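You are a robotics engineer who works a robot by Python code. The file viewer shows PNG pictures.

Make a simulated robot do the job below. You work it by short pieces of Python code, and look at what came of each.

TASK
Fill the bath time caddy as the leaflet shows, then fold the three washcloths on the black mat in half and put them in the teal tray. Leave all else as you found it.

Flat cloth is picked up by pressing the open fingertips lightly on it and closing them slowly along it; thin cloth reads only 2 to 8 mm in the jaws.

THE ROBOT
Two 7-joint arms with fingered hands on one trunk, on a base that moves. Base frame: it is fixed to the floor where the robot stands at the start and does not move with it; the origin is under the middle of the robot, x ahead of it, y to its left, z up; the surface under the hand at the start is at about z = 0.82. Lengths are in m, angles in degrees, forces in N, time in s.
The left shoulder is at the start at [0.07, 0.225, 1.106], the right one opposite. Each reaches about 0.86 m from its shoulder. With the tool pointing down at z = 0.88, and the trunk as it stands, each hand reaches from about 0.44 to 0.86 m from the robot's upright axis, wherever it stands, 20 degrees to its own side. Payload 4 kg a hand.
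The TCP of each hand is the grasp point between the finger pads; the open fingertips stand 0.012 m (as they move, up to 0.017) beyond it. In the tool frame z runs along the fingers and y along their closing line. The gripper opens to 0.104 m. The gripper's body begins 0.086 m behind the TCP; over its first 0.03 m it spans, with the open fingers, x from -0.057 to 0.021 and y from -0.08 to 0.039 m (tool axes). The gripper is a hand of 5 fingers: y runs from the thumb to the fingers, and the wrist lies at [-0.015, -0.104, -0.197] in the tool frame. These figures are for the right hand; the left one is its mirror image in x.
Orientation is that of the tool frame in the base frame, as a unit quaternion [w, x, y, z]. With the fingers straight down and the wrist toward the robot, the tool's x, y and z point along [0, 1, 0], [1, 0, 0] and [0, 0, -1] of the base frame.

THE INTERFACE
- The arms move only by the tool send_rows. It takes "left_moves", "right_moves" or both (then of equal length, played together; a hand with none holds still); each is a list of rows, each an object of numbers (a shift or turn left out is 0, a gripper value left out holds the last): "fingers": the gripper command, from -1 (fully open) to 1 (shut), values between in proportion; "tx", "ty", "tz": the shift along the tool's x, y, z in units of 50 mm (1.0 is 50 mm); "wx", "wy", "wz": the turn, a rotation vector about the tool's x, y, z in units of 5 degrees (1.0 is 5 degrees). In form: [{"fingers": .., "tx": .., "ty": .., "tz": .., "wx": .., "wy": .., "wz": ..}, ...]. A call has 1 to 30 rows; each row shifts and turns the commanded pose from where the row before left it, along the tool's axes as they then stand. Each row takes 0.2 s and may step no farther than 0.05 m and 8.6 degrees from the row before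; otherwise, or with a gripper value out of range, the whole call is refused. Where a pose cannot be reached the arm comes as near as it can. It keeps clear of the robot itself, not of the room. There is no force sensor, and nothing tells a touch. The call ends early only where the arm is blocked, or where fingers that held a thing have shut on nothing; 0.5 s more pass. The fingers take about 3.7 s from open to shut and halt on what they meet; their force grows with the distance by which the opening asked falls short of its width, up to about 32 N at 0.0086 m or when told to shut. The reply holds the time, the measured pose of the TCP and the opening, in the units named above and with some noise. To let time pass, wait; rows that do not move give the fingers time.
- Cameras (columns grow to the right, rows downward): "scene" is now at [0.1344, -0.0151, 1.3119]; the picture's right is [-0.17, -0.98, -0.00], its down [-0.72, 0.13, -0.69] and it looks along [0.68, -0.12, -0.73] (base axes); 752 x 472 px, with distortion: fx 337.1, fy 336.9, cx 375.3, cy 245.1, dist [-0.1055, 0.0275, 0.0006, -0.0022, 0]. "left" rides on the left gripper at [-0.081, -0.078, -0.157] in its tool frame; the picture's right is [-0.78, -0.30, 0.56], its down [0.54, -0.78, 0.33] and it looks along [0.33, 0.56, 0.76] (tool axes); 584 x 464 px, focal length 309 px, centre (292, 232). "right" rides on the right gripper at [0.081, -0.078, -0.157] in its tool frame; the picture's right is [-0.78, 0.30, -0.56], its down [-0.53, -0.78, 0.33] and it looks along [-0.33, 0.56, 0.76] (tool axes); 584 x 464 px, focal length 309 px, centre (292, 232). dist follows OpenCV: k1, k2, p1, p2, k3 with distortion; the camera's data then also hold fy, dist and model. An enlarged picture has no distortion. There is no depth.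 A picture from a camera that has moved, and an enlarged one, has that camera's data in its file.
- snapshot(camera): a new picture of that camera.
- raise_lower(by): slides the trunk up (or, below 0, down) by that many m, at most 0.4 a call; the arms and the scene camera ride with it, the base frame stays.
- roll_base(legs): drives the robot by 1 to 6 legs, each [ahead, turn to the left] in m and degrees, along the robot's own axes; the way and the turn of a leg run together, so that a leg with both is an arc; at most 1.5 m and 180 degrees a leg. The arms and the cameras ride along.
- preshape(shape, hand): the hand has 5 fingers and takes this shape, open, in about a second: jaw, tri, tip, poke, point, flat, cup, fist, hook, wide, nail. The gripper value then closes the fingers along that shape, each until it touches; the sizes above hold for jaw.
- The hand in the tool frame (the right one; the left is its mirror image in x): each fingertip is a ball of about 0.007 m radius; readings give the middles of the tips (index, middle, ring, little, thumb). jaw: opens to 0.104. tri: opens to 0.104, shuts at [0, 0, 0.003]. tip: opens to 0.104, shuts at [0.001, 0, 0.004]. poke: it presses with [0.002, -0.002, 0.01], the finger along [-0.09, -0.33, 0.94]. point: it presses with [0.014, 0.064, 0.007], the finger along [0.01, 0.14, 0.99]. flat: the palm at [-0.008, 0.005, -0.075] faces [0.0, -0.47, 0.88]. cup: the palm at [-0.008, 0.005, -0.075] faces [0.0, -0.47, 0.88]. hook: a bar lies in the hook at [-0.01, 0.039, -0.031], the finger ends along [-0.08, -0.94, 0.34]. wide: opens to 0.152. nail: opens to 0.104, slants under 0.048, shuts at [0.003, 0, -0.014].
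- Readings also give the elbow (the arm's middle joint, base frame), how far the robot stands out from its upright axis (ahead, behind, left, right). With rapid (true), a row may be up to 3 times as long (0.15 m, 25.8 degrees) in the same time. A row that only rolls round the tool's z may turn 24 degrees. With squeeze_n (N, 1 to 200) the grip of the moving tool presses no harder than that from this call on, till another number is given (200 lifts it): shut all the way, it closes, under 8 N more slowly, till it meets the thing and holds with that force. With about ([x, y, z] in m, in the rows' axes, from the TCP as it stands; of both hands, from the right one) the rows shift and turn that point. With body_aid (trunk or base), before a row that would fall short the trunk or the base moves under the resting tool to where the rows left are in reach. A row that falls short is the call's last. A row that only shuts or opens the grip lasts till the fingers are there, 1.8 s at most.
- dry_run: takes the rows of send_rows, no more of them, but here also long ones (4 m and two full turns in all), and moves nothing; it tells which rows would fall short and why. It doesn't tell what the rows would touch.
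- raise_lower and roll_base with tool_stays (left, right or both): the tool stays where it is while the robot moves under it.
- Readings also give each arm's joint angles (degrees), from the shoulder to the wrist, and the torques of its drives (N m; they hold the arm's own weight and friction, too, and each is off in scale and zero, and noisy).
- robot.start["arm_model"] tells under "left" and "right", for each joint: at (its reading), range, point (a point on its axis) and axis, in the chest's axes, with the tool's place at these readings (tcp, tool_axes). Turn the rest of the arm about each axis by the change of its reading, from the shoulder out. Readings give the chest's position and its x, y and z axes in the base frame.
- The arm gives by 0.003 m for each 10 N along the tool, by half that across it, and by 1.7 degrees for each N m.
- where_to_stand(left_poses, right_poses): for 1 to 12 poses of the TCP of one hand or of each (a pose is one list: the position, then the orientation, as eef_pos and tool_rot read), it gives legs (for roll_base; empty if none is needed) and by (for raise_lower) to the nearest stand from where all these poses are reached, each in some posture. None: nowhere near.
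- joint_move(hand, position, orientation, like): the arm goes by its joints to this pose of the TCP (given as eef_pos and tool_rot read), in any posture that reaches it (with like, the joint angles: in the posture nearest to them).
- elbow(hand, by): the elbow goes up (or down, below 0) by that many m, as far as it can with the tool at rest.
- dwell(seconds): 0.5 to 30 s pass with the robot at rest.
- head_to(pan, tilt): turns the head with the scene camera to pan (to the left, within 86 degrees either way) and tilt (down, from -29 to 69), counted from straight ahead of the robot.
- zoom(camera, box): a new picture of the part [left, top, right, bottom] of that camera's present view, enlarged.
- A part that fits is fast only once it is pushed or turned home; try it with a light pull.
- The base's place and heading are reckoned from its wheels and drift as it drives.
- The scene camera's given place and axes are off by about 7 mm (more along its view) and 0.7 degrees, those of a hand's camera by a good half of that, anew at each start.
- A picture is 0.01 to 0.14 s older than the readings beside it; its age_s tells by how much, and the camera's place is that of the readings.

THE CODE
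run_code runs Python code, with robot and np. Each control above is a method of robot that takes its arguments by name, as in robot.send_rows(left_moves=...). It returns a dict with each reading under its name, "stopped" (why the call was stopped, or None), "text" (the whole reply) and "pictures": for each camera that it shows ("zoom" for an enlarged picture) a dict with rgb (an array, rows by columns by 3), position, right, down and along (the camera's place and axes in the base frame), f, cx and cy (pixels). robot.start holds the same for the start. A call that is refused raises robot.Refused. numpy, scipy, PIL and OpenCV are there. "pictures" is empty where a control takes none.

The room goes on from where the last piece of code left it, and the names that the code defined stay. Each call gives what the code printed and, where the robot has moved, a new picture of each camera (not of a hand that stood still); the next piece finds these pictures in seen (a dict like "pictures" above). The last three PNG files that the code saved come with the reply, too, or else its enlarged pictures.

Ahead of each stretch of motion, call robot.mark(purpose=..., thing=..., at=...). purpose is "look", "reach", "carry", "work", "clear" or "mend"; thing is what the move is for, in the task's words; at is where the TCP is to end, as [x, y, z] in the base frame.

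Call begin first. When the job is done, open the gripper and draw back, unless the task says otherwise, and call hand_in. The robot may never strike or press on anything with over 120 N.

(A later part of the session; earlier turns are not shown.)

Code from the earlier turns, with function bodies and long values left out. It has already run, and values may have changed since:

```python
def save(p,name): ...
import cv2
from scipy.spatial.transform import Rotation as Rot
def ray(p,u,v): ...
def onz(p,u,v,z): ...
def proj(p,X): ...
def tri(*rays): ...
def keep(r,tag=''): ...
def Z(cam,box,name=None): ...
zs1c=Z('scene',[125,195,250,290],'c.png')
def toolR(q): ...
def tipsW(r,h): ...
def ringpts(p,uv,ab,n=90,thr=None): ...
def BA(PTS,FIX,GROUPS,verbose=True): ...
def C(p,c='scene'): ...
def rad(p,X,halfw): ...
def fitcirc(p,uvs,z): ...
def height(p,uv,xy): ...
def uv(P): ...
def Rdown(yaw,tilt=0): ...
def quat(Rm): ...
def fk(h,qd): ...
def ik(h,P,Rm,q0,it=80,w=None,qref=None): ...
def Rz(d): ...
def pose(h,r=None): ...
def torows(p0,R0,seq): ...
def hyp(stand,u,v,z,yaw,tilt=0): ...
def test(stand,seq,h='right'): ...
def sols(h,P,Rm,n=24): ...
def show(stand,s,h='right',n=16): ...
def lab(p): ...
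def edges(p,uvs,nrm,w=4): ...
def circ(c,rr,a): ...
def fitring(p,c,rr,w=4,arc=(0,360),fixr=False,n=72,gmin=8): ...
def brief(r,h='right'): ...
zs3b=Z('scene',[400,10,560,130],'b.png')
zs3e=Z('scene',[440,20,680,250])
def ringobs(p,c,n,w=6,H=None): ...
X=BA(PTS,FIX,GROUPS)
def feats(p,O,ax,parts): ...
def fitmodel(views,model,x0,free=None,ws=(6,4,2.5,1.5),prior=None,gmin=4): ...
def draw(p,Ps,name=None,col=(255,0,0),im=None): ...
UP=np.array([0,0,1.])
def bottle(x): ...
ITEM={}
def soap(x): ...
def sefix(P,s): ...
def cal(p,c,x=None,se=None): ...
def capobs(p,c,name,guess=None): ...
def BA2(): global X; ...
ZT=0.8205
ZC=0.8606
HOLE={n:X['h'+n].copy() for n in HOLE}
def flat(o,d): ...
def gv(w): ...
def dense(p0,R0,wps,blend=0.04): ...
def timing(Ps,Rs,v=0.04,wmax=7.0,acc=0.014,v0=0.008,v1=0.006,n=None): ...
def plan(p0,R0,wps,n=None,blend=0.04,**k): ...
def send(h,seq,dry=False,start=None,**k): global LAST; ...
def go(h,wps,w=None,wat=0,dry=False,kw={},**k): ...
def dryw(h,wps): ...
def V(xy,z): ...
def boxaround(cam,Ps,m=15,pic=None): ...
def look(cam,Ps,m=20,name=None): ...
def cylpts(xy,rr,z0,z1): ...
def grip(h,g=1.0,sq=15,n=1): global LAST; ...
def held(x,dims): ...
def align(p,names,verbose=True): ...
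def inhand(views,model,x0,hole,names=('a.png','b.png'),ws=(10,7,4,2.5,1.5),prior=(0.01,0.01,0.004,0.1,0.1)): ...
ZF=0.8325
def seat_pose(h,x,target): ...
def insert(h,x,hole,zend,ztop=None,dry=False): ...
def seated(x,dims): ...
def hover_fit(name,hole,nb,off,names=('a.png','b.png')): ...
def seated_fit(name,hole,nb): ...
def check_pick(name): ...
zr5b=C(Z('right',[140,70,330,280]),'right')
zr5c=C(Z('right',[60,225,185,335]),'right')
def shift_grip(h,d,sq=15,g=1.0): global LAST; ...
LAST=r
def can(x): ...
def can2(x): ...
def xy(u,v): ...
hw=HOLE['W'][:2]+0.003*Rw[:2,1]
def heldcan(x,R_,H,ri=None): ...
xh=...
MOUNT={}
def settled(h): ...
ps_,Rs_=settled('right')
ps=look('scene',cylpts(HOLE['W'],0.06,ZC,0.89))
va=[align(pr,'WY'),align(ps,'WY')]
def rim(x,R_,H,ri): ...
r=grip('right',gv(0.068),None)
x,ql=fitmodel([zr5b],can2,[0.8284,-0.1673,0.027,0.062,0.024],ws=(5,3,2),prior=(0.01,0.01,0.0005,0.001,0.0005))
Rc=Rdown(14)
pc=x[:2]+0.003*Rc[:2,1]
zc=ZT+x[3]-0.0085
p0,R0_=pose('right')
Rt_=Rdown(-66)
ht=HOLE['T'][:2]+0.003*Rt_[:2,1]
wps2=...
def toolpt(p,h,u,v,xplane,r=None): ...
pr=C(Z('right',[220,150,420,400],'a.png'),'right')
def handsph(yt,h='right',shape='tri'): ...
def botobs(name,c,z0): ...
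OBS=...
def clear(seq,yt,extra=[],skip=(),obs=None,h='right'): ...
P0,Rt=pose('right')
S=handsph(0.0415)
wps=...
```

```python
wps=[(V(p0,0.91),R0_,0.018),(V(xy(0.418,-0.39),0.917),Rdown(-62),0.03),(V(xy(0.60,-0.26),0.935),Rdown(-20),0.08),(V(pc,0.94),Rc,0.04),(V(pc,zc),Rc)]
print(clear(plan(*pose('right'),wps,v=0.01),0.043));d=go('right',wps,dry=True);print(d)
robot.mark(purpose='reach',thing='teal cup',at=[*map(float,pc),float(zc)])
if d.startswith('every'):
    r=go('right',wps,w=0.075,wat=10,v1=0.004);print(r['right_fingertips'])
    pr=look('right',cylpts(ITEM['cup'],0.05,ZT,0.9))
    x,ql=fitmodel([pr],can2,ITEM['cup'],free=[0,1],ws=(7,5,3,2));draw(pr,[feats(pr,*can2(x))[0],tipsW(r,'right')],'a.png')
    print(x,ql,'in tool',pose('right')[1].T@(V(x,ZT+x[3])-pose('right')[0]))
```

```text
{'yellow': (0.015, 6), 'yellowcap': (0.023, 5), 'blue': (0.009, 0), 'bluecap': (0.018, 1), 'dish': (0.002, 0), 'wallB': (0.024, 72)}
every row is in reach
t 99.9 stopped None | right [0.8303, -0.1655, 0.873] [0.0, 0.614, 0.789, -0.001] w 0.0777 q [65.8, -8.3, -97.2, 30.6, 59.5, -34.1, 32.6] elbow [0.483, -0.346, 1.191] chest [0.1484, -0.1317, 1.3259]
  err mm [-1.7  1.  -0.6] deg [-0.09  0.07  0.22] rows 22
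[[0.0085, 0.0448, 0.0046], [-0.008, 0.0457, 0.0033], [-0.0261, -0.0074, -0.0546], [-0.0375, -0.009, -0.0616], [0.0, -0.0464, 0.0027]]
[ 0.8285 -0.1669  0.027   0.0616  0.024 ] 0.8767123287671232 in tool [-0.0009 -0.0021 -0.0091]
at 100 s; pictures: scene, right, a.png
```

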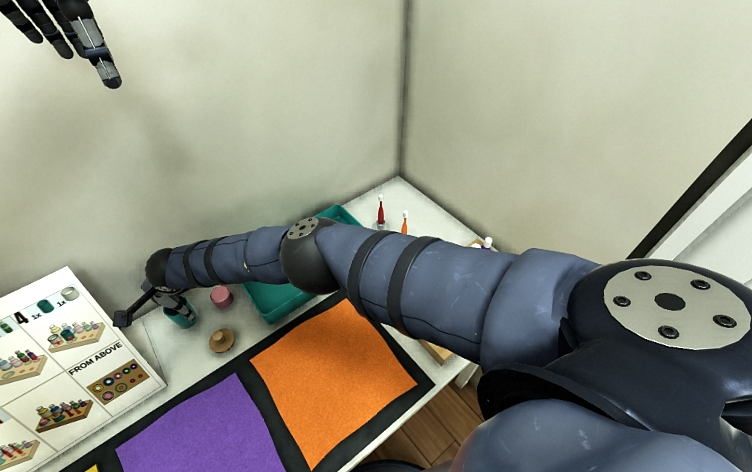

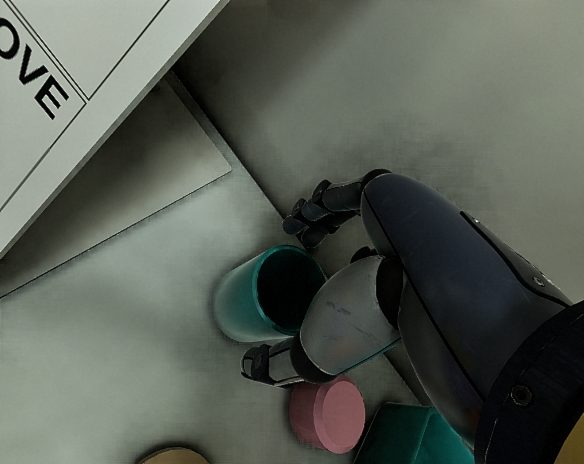

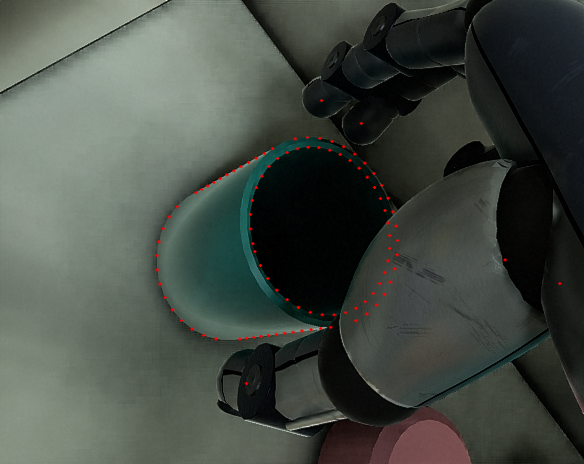

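```python
r=grip('right',1,12);off=pose('right')[0][2]-ZT;p0,_=pose('right')
ex=[[0,-0.003,z,0.028] for z in(0.0,0.012,off-0.02)]
Rt_=Rdown(-64);ht=HOLE['T'][:2]+0.003*Rt_[:2,1]
wps2=[(V(p0,0.955),Rc,0.04),(V(xy(0.66,-0.33),1.015),Rdown(-10),0.1),(V(xy(0.54,-0.60),1.035),Rdown(-40),0.05),(V(xy(0.44,-0.60),1.01),Rdown(-58),0.03),(V(ht,0.955),Rt_,0.02),(V(ht,ZC+0.013+off),Rt_)]
print(clear(plan(*pose('right'),wps2+[(V(ht,ZF+off),Rt_)],v=0.01),0.032,ex),clear([[V(ht,ZF+off),Rt_]],0.04));d=go('right',wps2,dry=True);print(d)
```

```text
t 102.2 stopped None | right [0.8304, -0.1656, 0.8738] [0.001, 0.614, 0.789, -0.001] w 0.0433 q [65.9, -8.2, -97.3, 30.8, 59.4, -34.2, 32.8] elbow [0.483, -0.346, 1.191] chest [0.1483, -0.1319, 1.3259]
  tips [[0.0093, 0.0259, 0.0042], [-0.0079, 0.0254, 0.0037], [-0.0252, -0.0078, -0.0604], [-0.0371, -0.0082, -0.0653], [-0.0001, -0.0353, 0.003]]
{'pink': (0.016, 92), 'pinkcap': (0.024, 93), 'dish': (0.022, 93)} {'pink': (0.013, 0), 'pinkcap': (0.02, 0), 'dish': (0.017, 0)}
every row is in reach
at 102 s; pictures: scene, right
```

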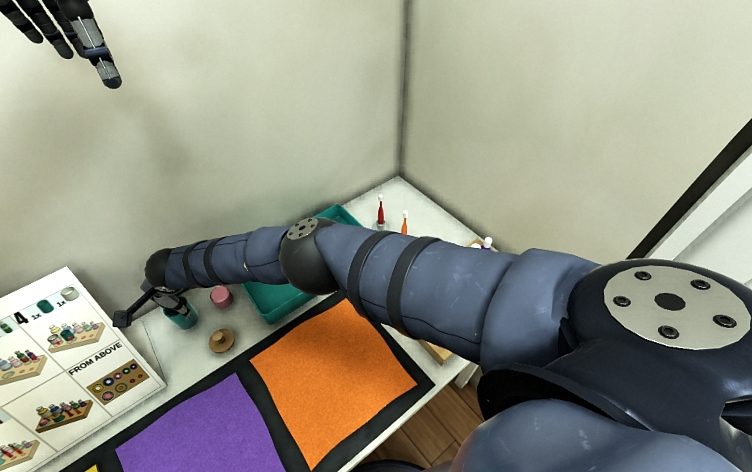

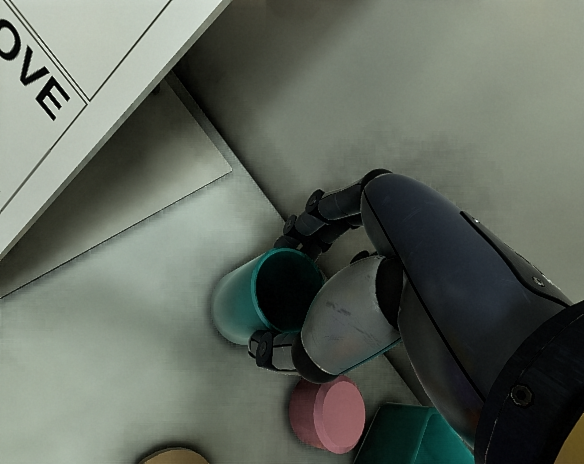

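```python
ht=HOLE['T'][:2]+0.004*Rt_[:2,1];wps2[-2]=(V(ht,0.955),Rt_,0.02);wps2[-1]=(V(ht,ZC+0.013+off),Rt_)
robot.mark(purpose='carry',thing='teal cup',at=[*map(float,ht),float(ZF+off)])
r=go('right',wps2,v=0.042);print(r['right_fingertips'])
pr=look('right',cylpts(HOLE['T'],0.05,ZC,0.945));ps=look('scene',cylpts(HOLE['T'],0.06,ZC,0.945))
va=[align(pr,'TW'),align(ps,'TW')];p0,R0_=pose('right')
x0=[*(p0[:2]-0.004*R0_[:2,1]),p0[2]-off,0,0]
xh=inhand(va,lambda x:heldcan(x,0.027,0.062,0.024),x0,HOLE['T'],ws=(7,4,2.5,1.5))
```

```text
t 107.8 stopped None | right [0.3507, -0.6199, 0.9262] [0.0, 0.975, 0.224, 0.002] w 0.0435 q [66.2, 95.8, -121.0, 134.6, 9.3, -70.3, 127.1] elbow [0.111, -0.688, 1.323] chest [0.1483, -0.1322, 1.326]
  err mm [-0.8  0.3 -0.7] deg [ 0.05 -0.22 -0.12] rows 25
[[0.0093, 0.0259, 0.0042], [-0.0087, 0.0263, 0.002], [-0.025, -0.0035, -0.0652], [-0.0374, -0.0052, -0.0701], [0.0004, -0.0361, 0.0027]]
  ring offs [('T', [1.1, 0.4], 0.57), ('W', [1.1, 0.4], 0.32)]
  ring offs [('T', [0.2, -0.4], 0.69), ('W', [0.3, -0.3], 0.94)]
foot [ 0.3475 -0.617   0.8731] off hole mm [-2.3 -0.4 12.5] lean deg [0.65 1.01] q 0.81
at 108 s; pictures: scene, right, a.png, b.png
```

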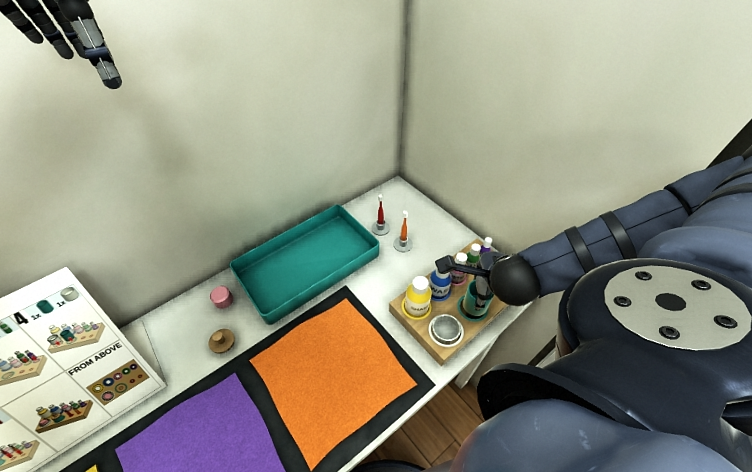

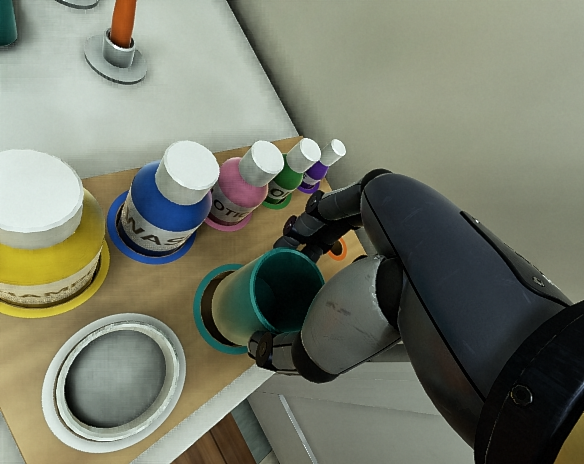

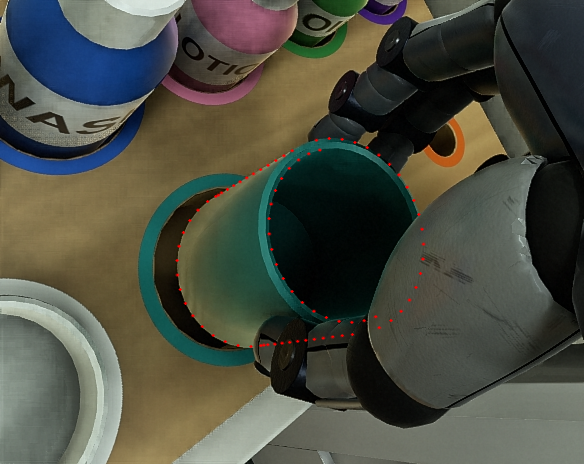

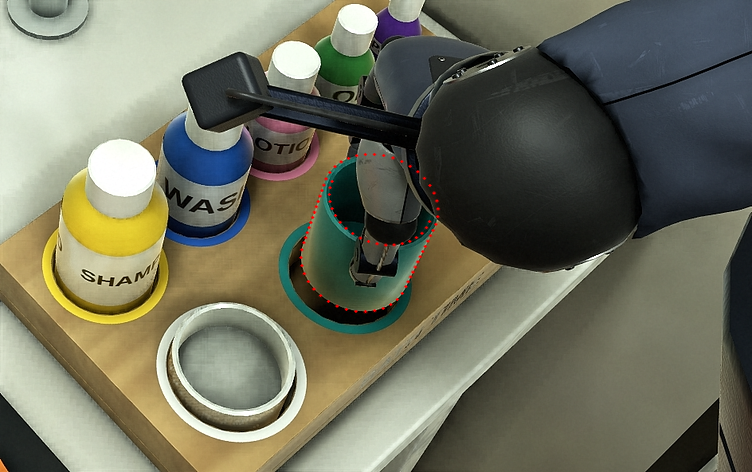

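```python
r=insert('right',xh,HOLE['T'],ZF+0.0003);print(r['right_fingertips'])
pr=look('right',cylpts(HOLE['T'],0.05,ZC,0.91));ps=look('scene',cylpts(HOLE['T'],0.06,ZC,0.91))
va=[align(pr,'TW'),align(ps,'TW')]
xs=inhand(va,lambda x:rim(x,0.027,0.062,0.024),[*HOLE['T'][:2],ZF,0,0],V(HOLE['T'],ZF),ws=(6,4,2))
# lid
pl=look('scene',cylpts(X['knob'],0.04,ZT,0.865),m=4)
save(pl,'c.png')
```

```text
t 109.6 stopped None | right [0.3521, -0.6205, 0.8861] [-0.008, 0.974, 0.225, 0.007] w 0.0431 q [62.7, 89.6, -123.7, 128.3, 5.3, -67.3, 134.8] elbow [0.141, -0.693, 1.308] chest [0.1483, -0.1321, 1.3261]
  err mm [-0.3 -0.   0.3] deg [0.01 0.29 0.14] rows 7
[[0.0093, 0.0259, 0.0042], [-0.0094, 0.0261, 0.0042], [-0.025, -0.0035, -0.0652], [-0.0374, -0.0052, -0.0701], [0.0004, -0.0361, 0.0027]]
  ring offs [('T', [1.3, 0.5], 0.49), ('W', [1.3, 0.4], 0.32)]
  ring offs [('T', [0.2, -0.5], 0.71), ('W', [0.2, -0.4], 0.97)]
foot [ 0.3511 -0.6158  0.8325] off hole mm [ 1.3  0.8 -0. ] lean deg [-1.17 -1.11] q 0.62
at 110 s; pictures: scene, right, a.png, b.png, c.png
```

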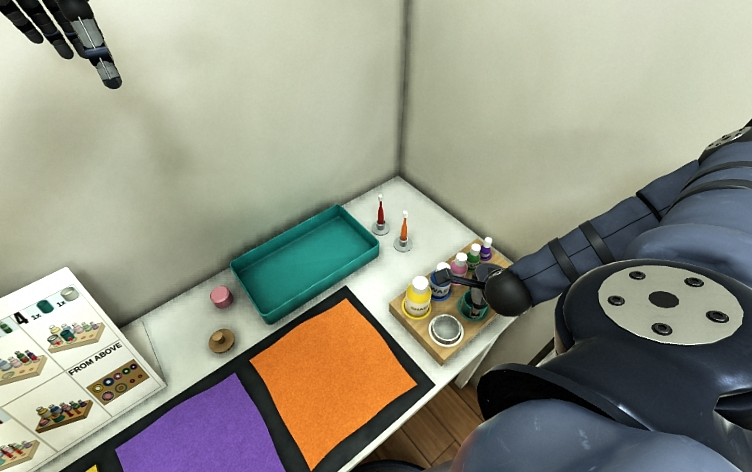

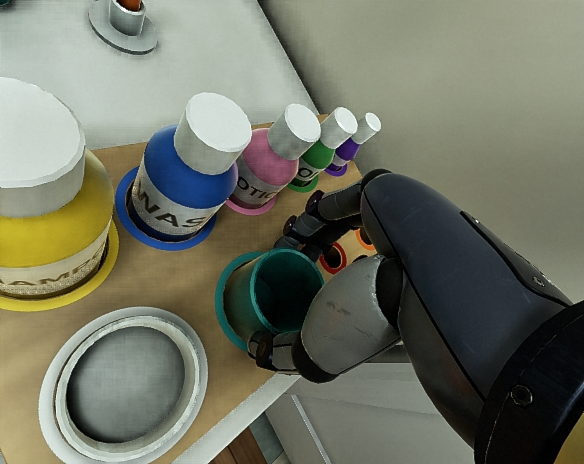

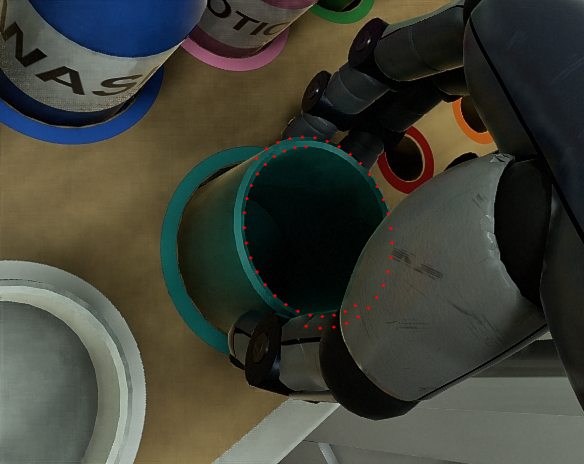

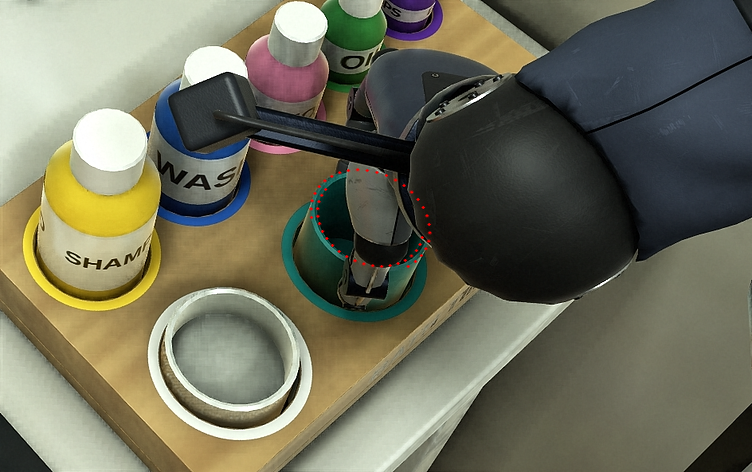

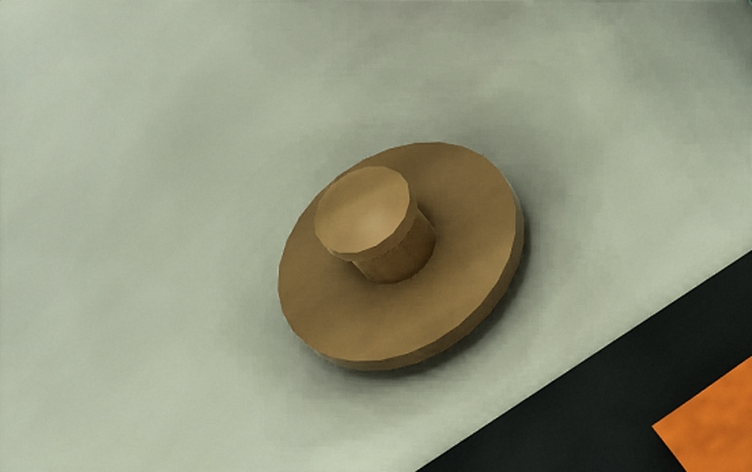

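```python
robot.mark(purpose='clear',thing='teal cup',at=[*map(float,ht),0.96])
r=grip('right',gv(0.062),None)
OBS.append(('cup',HOLE['T'][:2],0.027,0.8945))
def lid(x): # x,y,R,ztop_disc,thick,rk,zk_top,hk,rs
    return np.array([x[0],x[1],ZT]),UP,[('arc',x[2],x[3],50,130),('arc',x[2],x[3],230,310),('arc',x[2],x[3],-50,50),('arc',x[2],x[3]-x[4],-60,60),('arc',x[5],x[6],0,350),('arc',x[5],x[6]-x[7],-50,50),('arc',x[8],x[3],-60,60)]
vs=[C(zs1c),zr5c,pl,C(zs3b)]
x,ql=fitmodel(vs,lid,[0.7140,-0.195,0.027,0.013,0.005,0.0108,0.036,0.005,0.009],ws=(10,7,4,3,2),gmin=2);print(x,ql);ITEM['lid']=x
for p,nm in zip(vs,('a.png','b.png','c.png')): draw(p,[feats(p,*lid(x))[0]],nm)
```

```text
t 111.1 stopped None | right [0.3518, -0.6204, 0.8859] [-0.008, 0.974, 0.225, 0.007] w 0.0638 q [62.7, 89.6, -123.7, 128.3, 5.3, -67.3, 134.7] elbow [0.141, -0.693, 1.307] chest [0.1482, -0.1322, 1.326]
  tips [[0.0087, 0.0392, 0.0048], [-0.0093, 0.0386, 0.0037], [-0.0254, -0.0074, -0.0588], [-0.0372, -0.0077, -0.0643], [-0.0003, -0.0402, 0.0023]]
[ 0.7131 -0.1942  0.028   0.015  -0.      0.0109  0.038  -0.      0.009 ] 0.8862973760932945
at 111 s; pictures: scene, right, a.png, b.png, c.png
```

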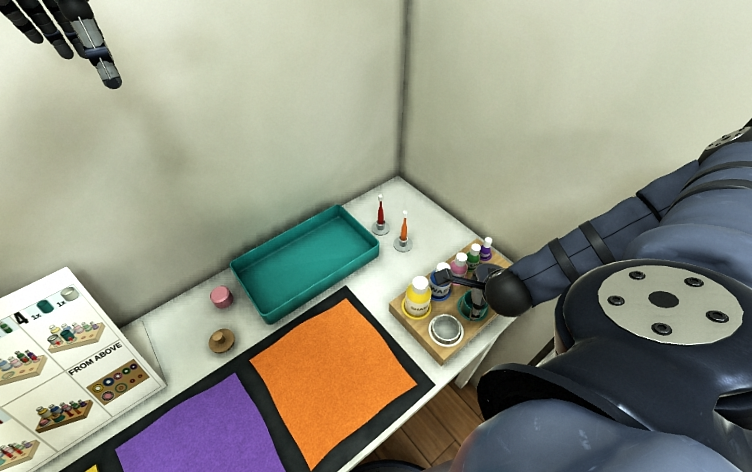

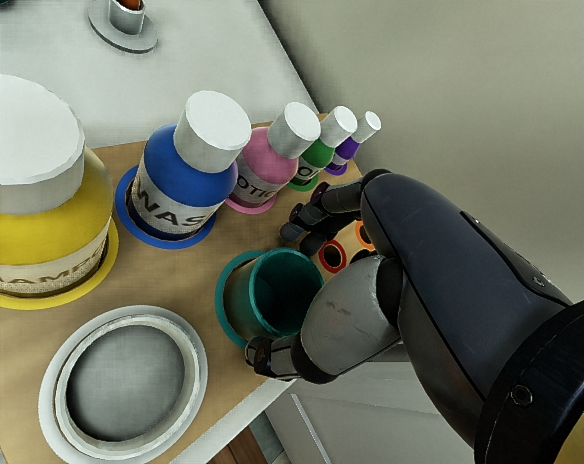

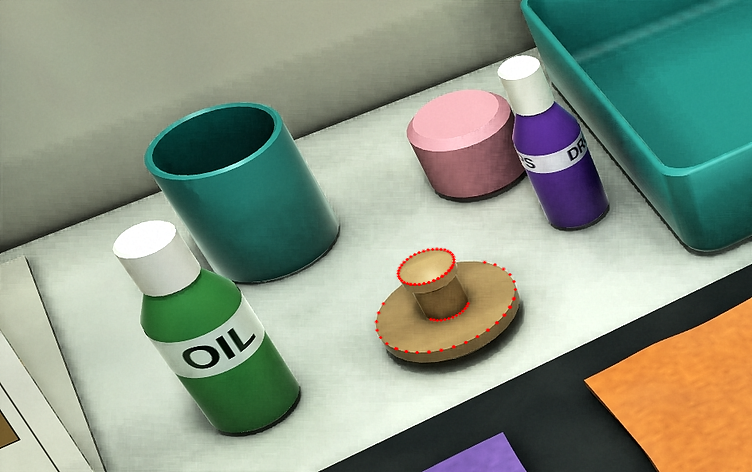

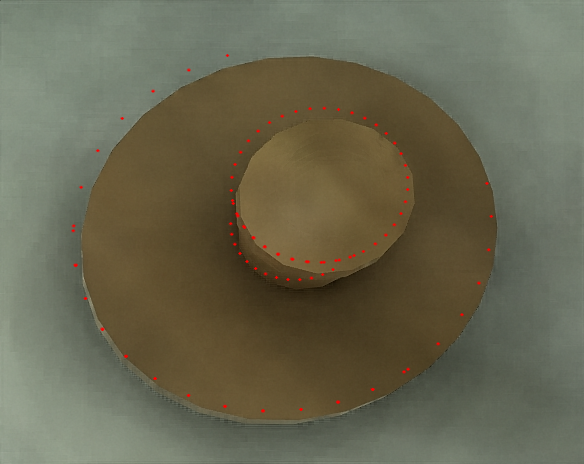

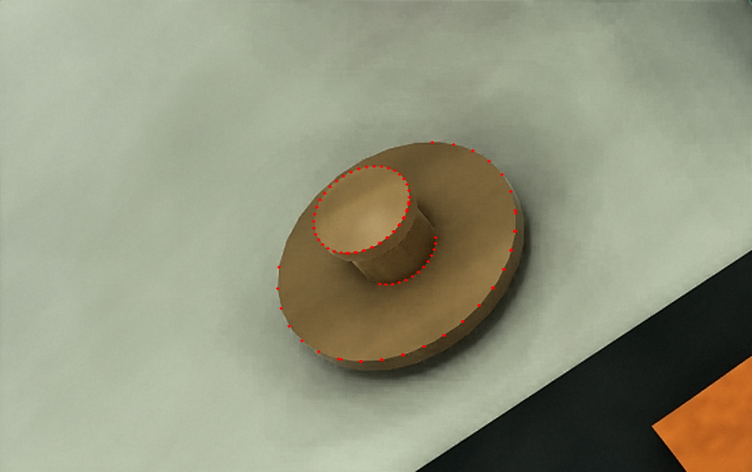

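```python
ITEM['lid']=np.array([0.7125,-0.1952,0.028,0.015,0.005,0.011,0.0375,0.005,0.009])
Rl=Rdown(8);pl_=ITEM['lid'][:2]+0.0015*Rl[:2,1];zl_=0.850;p0,R0_=pose('right')
wps=[(V(p0,0.95),R0_,0.02),(V(xy(0.445,-0.59),1.0),Rdown(-56),0.03),(V(xy(0.55,-0.58),1.005),Rdown(-35),0.05),(V(xy(0.66,-0.33),0.975),Rdown(-8),0.1),(V(pl_,0.93),Rl,0.05),(V(pl_,zl_),Rl)]
print(clear(plan(*pose('right'),wps,v=0.01),0.04));d=go('right',wps,dry=True,v=0.045);print(d)
robot.mark(purpose='reach',thing='wooden lid',at=[*map(float,pl_),zl_])
def lidm(x): return np.array([x[0],x[1],ZT]),UP,[('arc',0.028,0.015,-130,130),('arc',0.011,0.0375,0,350)]
if d.startswith('every'):
    r=go('right',wps,w=0.040,wat=8,v=0.045,v1=0.004);print(r['right_fingertips'])
    pr=look('right',cylpts(ITEM['lid'],0.04,ZT,0.87))
    x,ql=fitmodel([pr],lidm,ITEM['lid'][:2],ws=(9,6,4,2),gmin=2);draw(pr,[feats(pr,*lidm(x))[0],tipsW(r,'right')],'a.png')
    print(x,ql,'in tool',pose('right')[1].T@(V(x,ZT+0.0375)-pose('right')[0]))
```

```text
{'pink': (0.013, 0), 'pinkcap': (0.02, 0), 'dish': (0.022, 0), 'cup': (0.001, 0)}
every row is in reach
t 116.3 stopped None | right [0.7153, -0.1959, 0.8499] [-0.001, 0.655, 0.755, 0.0] w 0.0397 q [60.8, 12.9, -98.4, 74.6, 27.8, -50.6, 70.7] elbow [0.453, -0.463, 1.165] chest [0.1483, -0.1321, 1.3266]
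  err mm [ 1.3 -0.9 -0.1] deg [0.08 0.09 0.11] rows 23
[[0.0084, 0.0282, 0.0041], [-0.0094, 0.0266, 0.0039], [-0.0254, -0.0069, -0.0549], [-0.0364, -0.0081, -0.0619], [-0.0006, -0.0276, 0.0032]]
[ 0.7128 -0.1959] 0.6885245901639344 in tool [ 0.0004 -0.0025 -0.0081]
at 116 s; pictures: scene, right, a.png
```

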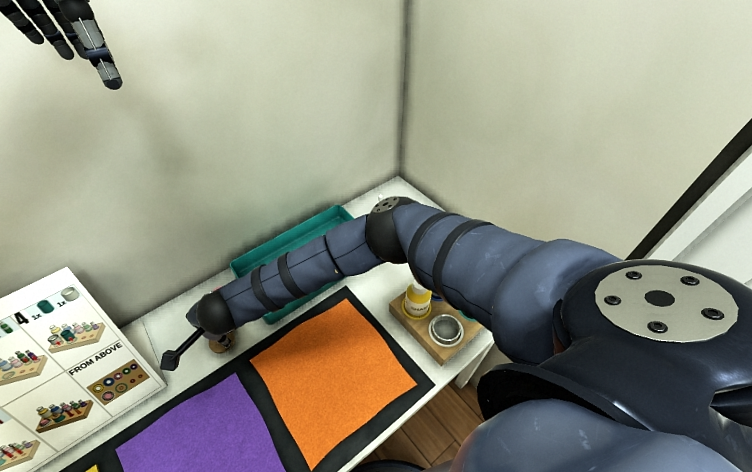

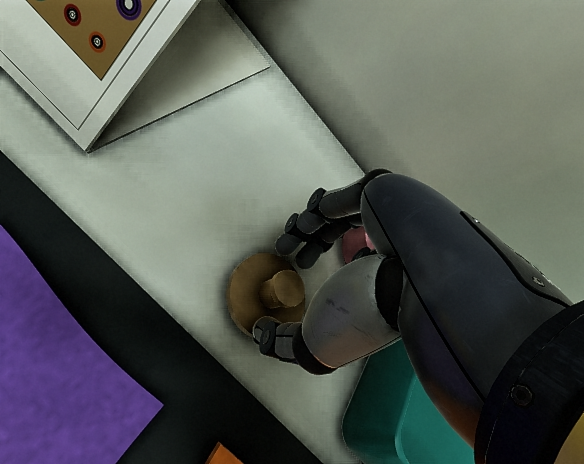

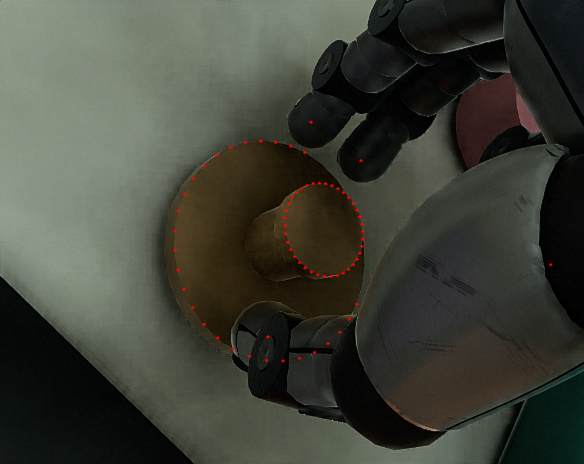

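```python
r=grip('right',1,10);off=pose('right')[0][2]-ZT;p0,_=pose('right')
pr=look('right',cylpts(ITEM['lid'],0.04,ZT,0.87));draw(pr,[feats(pr,*lidm(x))[0],tipsW(r,'right')],'a.png')
ex=[[0.018*np.cos(a),-0.002+0.018*np.sin(a),off-0.008,0.011] for a in np.linspace(0,6.28,9)]
Rt_=Rdown(-50);ht=HOLE['T'][:2]+0.002*Rt_[:2,1];ZCUP=0.8945
wps2=[(V(p0,0.93),Rl,0.04),(V(xy(0.66,-0.33),0.99),Rdown(-8),0.1),(V(xy(0.54,-0.59),1.012),Rdown(-32),0.05),(V(xy(0.44,-0.59),0.995),Rdown(-46),0.03),(V(ht,0.96),Rt_,0.015),(V(ht,ZCUP+0.012+off),Rt_)]
print(clear(plan(*pose('right'),wps2+[(V(ht,ZCUP-0.009+off),Rt_)],v=0.01),0.014,ex,skip=('cup',)),clear([[V(ht,ZCUP-0.009+off),Rt_]],0.025));d=go('right',wps2,dry=True);print(d)
```

```text
t 118.2 stopped None | right [0.7155, -0.1959, 0.8504] [-0.001, 0.655, 0.755, 0.0] w 0.0123 q [60.8, 12.9, -98.4, 74.6, 27.7, -50.6, 70.7] elbow [0.453, -0.464, 1.165] chest [0.1482, -0.1319, 1.3266]
  tips [[0.009, 0.016, 0.0042], [-0.0086, 0.0138, 0.0034], [-0.0253, -0.0068, -0.0592], [-0.036, -0.0075, -0.0644], [0.0013, -0.0111, 0.0025]]
{} {'cup': (0.007, 0)}
every row is in reach
at 118 s; pictures: scene, right, a.png
```

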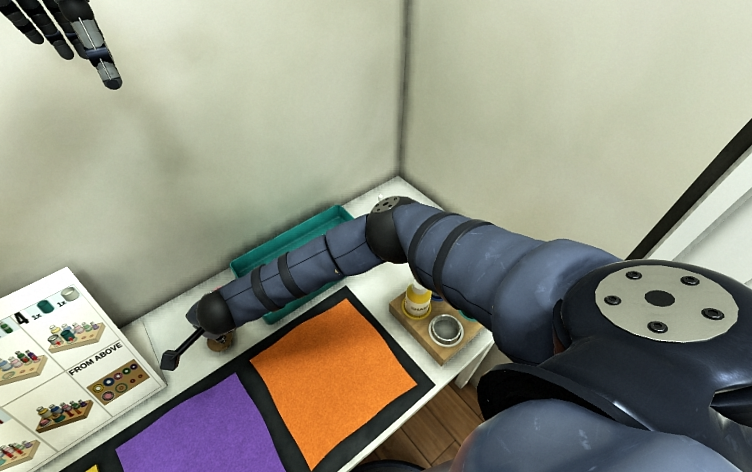

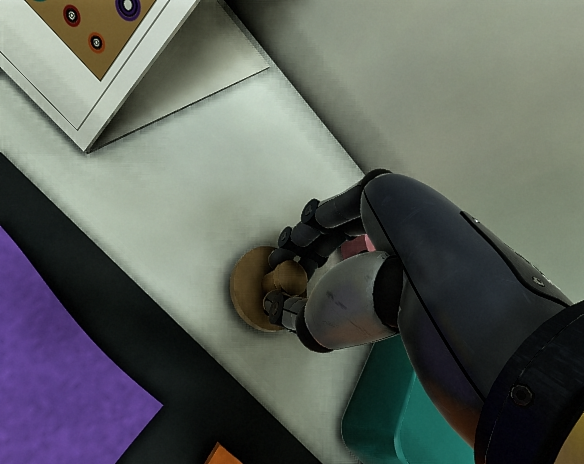

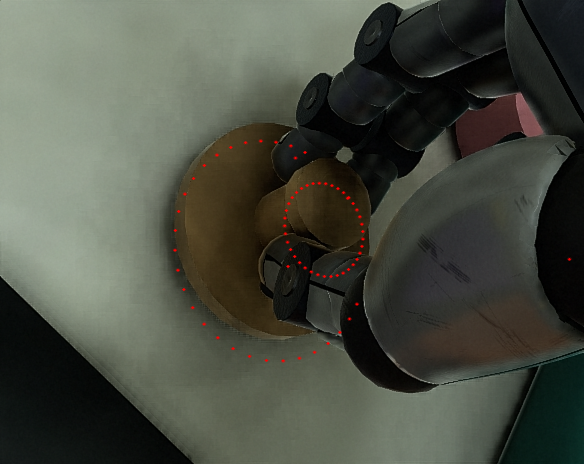

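```python
def heldlid(x):
    ax=np.array([x[3],x[4],1.]);ax/=np.linalg.norm(ax)
    return np.array(x[:3]),ax,[('arc',0.028,0.015,-110,110),('arc',0.028,0.010,-50,50),('arc',0.011,0.0375,0,350)]
P0,Rt=pose('right')
xl=inhand([pr],heldlid,[*(P0+0.003*Rt[:,1])[:2],ZT,0,0],V(P0,ZT),ws=(9,6,4,2),prior=(0.01,0.01,0.001,0.1,0.1))
lt=Rt.T@(xl[:3]-P0);print(lt)
ht=HOLE['T'][:2]-(Rt_@lt)[:2]
wps2[-2]=(V(ht,0.96),Rt_,0.015);wps2[-1]=(V(ht,ZCUP+0.012+off),Rt_)
robot.mark(purpose='carry',thing='wooden lid',at=[*map(float,ht),float(ZCUP-0.01+off)])
r=go('right',wps2,v=0.042);print(r['right_fingertips'])
pr=look('right',cylpts(HOLE['T'],0.045,ZC,0.95));ps=look('scene',cylpts(HOLE['T'],0.055,ZC,0.95))
va=[align(pr,'TW'),align(ps,'TW')];P0,Rt=pose('right')
xh=inhand(va,heldlid,[*(P0+Rt@lt),0,0],V(HOLE['T'],ZCUP),ws=(7,4,2.5,1.5),names=('b.png','c.png'))
```

```text
foot [ 0.7176 -0.1954  0.8265] off hole mm [2.1 0.5 6. ] lean deg [-3.27  6.12] q 0.52
[0.0002 0.0022 0.0239]
t 123.1 stopped None | right [0.346, -0.6137, 0.9359] [0.001, 0.941, 0.339, 0.001] w 0.0103 q [69.1, 102.6, -124.4, 136.4, 2.7, -60.0, 114.9] elbow [0.074, -0.678, 1.335] chest [0.148, -0.1323, 1.3255]
  err mm [-2.2  1.4 -0.5] deg [-0.07 -0.15 -0.38] rows 22
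[[0.0093, 0.0154, 0.004], [-0.0095, 0.0135, 0.0025], [-0.0253, -0.0043, -0.0663], [-0.0369, -0.0051, -0.0706], [0.0, -0.0107, 0.0032]]
  ring offs [('T', [0.5, 0.4], 0.67), ('W', [0.5, 0.4], 0.33)]
  ring offs [('T', [0.0, -0.4], 0.7), ('W', [0.1, -0.3], 0.92)]
foot [ 0.3481 -0.613   0.9084] off hole mm [-1.7  3.7 13.9] lean deg [ 1.42 -2.19] q 0.75
at 123 s; pictures: scene, right, a.png, b.png, c.png
```

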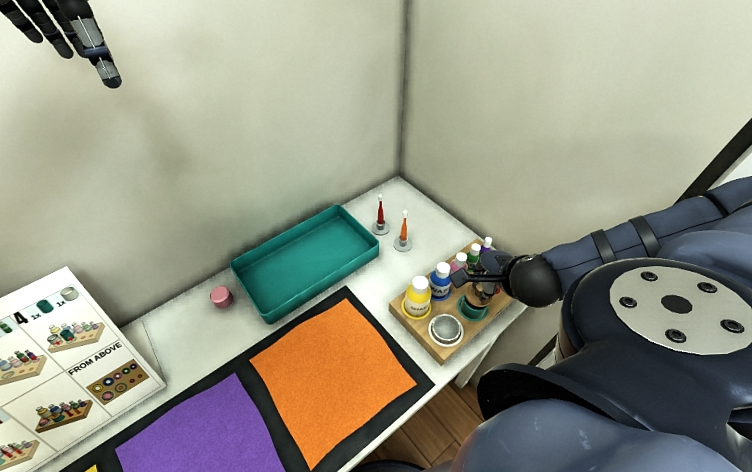

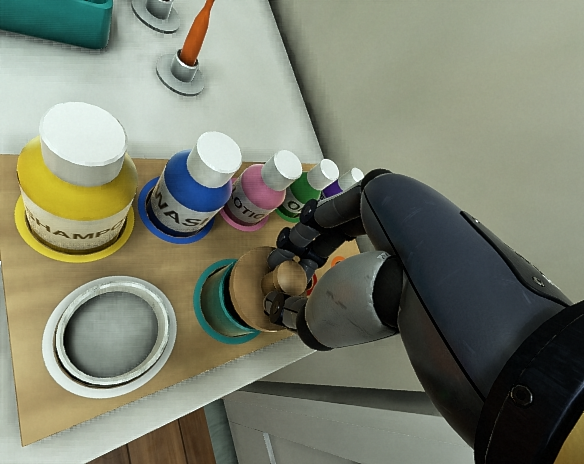

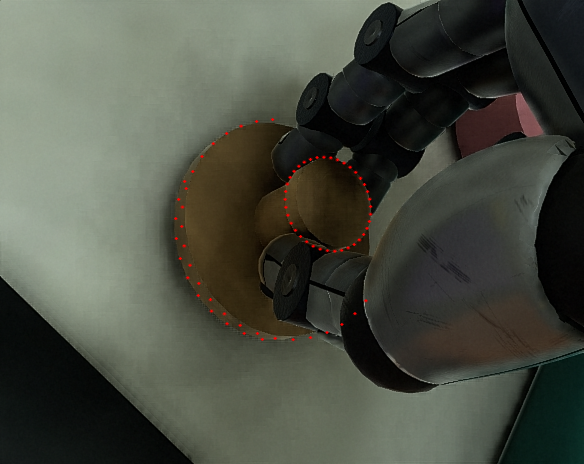

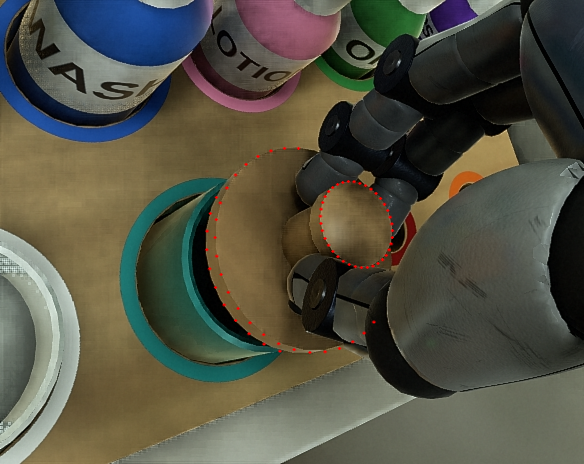

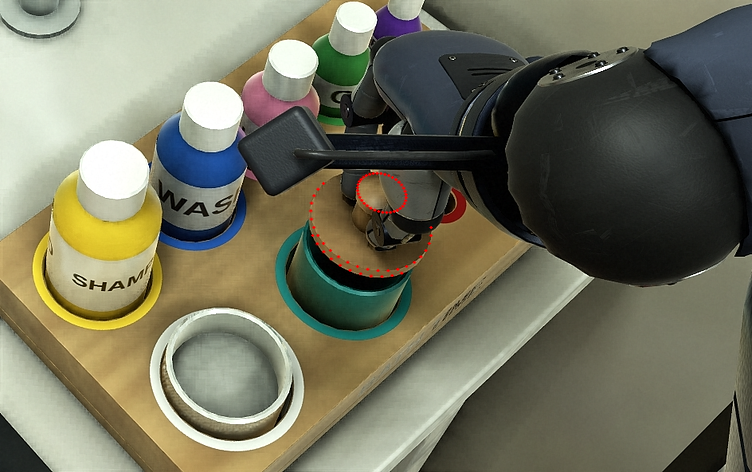

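```python
mc=lambda y:(np.array([y[0],y[1],y[2]]),UP,[('arc',0.027,0,-65,65),('arc',0.024,0,-50,50),('cyl',0.027,-0.028,-0.004)])
yc,ql=fitmodel(va,mc,[*HOLE['T'][:2],ZCUP],ws=(4,3,2),prior=(0.002,0.002,0.0003));print(yc,ql,(yc[:2]-HOLE['T'][:2])*1000)
CUPTOP=V(yc,ZCUP)
r=insert('right',xh,CUPTOP,ZCUP-0.0098);print(r['right_fingertips'])
pr=look('right',cylpts(HOLE['T'],0.045,ZC,0.93));ps=look('scene',cylpts(HOLE['T'],0.055,ZC,0.93))
va=[align(pr,'TW'),align(ps,'TW')]
xs=inhand(va,heldlid,[*yc[:2],ZCUP-0.01,0,0],V(yc,ZCUP-0.01),ws=(6,4,2.5,1.5))
```

```text
[ 0.3491 -0.616   0.8945] 0.801980198019802 [-0.6998  0.6667]
t 124.4 stopped None | right [0.3464, -0.6152, 0.9146] [0.022, 0.941, 0.339, 0.008] w 0.0106 q [65.6, 96.9, -127.3, 132.9, -5.4, -62.2, 124.3] elbow [0.103, -0.686, 1.328] chest [0.1475, -0.1312, 1.3289]
  err mm [0.1 0.5 2.4] deg [ 0.19 -0.15  0.  ] rows 5
[[0.0093, 0.0154, 0.004], [-0.0095, 0.0135, 0.0025], [-0.0253, -0.0043, -0.0663], [-0.0369, -0.0051, -0.0706], [0.0009, -0.01, 0.0034]]
  ring offs [('T', [0.7, 0.6], 0.62), ('W', [0.6, 0.6], 0.33)]
  ring offs [('T', [0.1, -0.4], 0.72), ('W', [0.2, -0.3], 0.96)]
foot [ 0.3498 -0.6155  0.8874] off hole mm [0.8 0.5 2.9] lean deg [-0.32 -1.16] q 0.7
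at 124 s; pictures: scene, right, a.png, b.png
```

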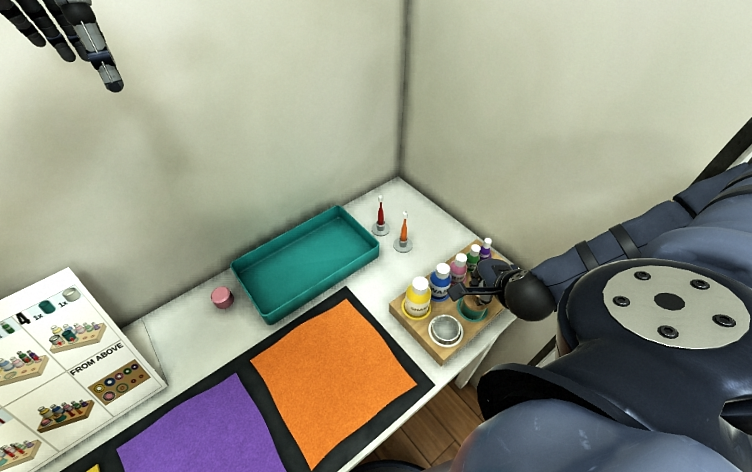

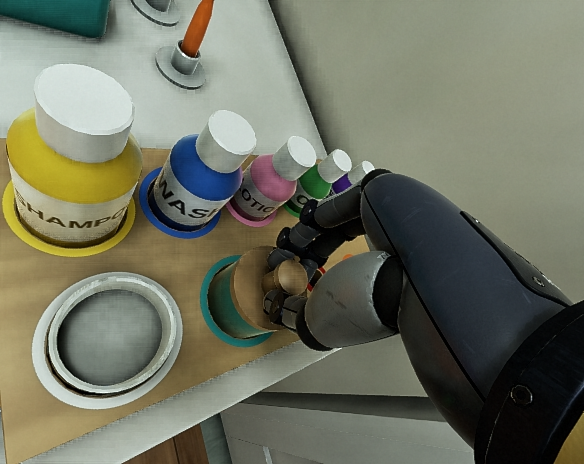

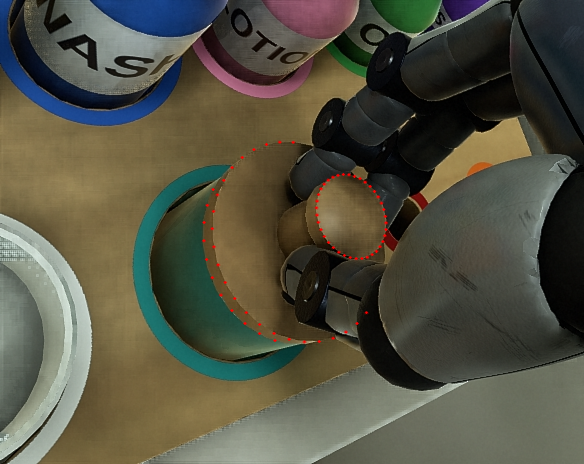

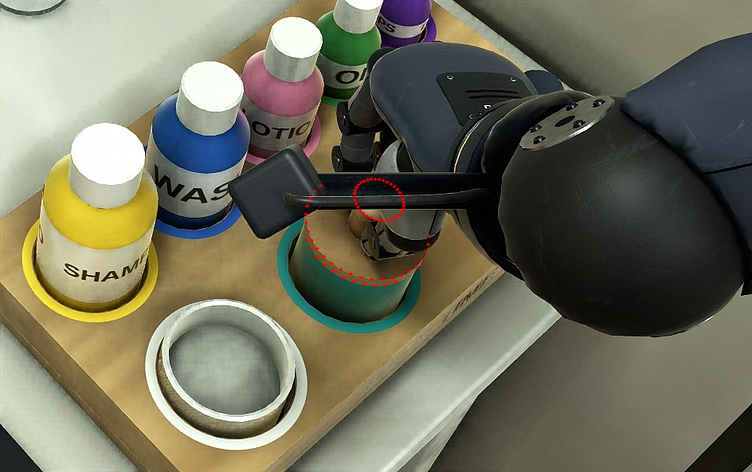

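```python
print(LAST['right_joint torques'])
pa=look('right',cylpts(yc,0.031,0.885,0.905),m=3,name='a.png');pb_=look('scene',cylpts(yc,0.034,0.87,0.905),m=2,name='b.png')
pz=C(zs1c);im=cv2.resize(pz['rgb'][235:385,360:540],None,fx=4,fy=4,interpolation=cv2.INTER_CUBIC);save(im,'c.png')
for t0 in(0.005,0.007): print(fitmodel([C(zs1c),C(zs3b),pl],lambda y:(V([0.7131,-0.1942],ZT),UP,[('arc',0.028,y[0],-45,45)]),[0.015-t0],ws=(3,2),gmin=2))
```

```text
[0.42, 2.77, 1.76, 2.63, -0.02, -0.01, 0.05]
(array([0.009]), 1.0)
(array([0.009]), 1.0)
at 124 s; pictures: a.png, b.png, c.png
```

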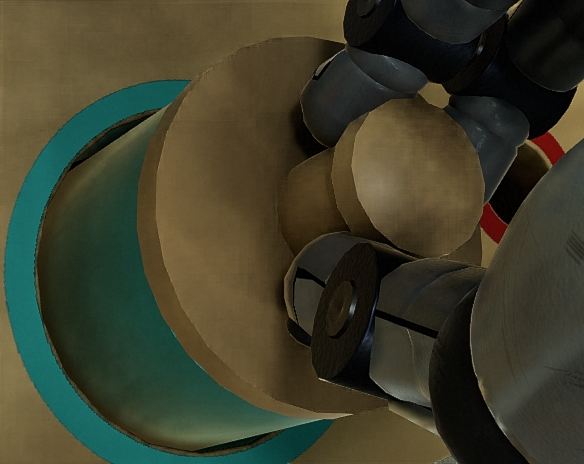

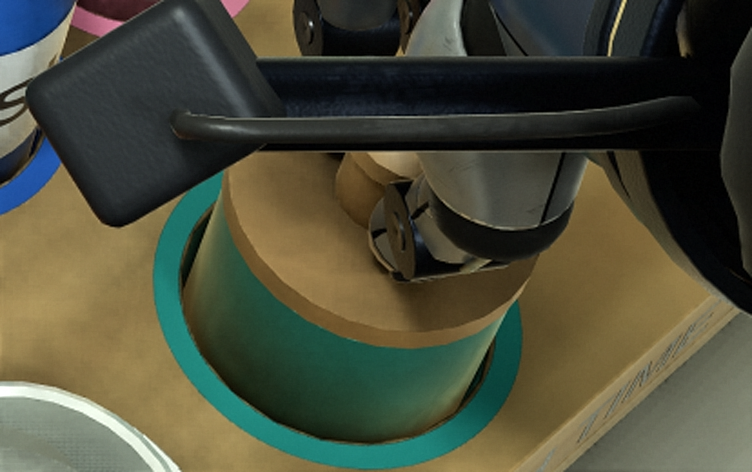

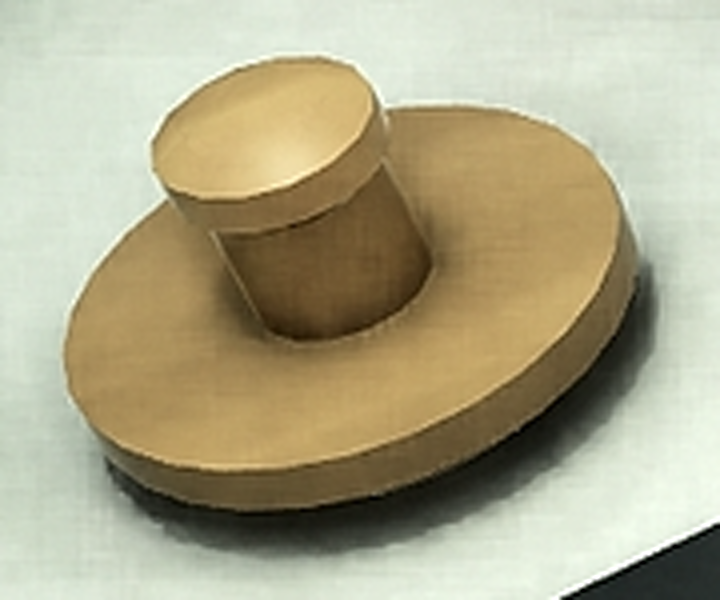

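```python
robot.mark(purpose='clear',thing='wooden lid',at=[*map(float,ht),0.97])
r=grip('right',gv(0.044),None)
OBS+=[('lid',HOLE['T'][:2],0.028,0.901),('knob',HOLE['T'][:2],0.011,0.924)]
zt1=C(Z('scene',[220,195,390,330],'a.png'));zt2=C(Z('left',[400,165,584,360],'b.png'),'left')
save(zs3e,'c.png')
```

```text
t 125.9 stopped None | right [0.3465, -0.6152, 0.9123] [0.02, 0.941, 0.339, 0.006] w 0.0464 q [65.5, 96.6, -127.4, 132.7, -5.4, -62.2, 124.4] elbow [0.105, -0.687, 1.327] chest [0.1481, -0.1321, 1.3288]
  tips [[0.0094, 0.0304, 0.0038], [-0.0089, 0.0289, 0.0041], [-0.0239, -0.0067, -0.0554], [-0.0379, -0.0069, -0.0631], [-0.0002, -0.0315, 0.0028]]
at 126 s; pictures: scene, right, a.png, b.png, c.png
```

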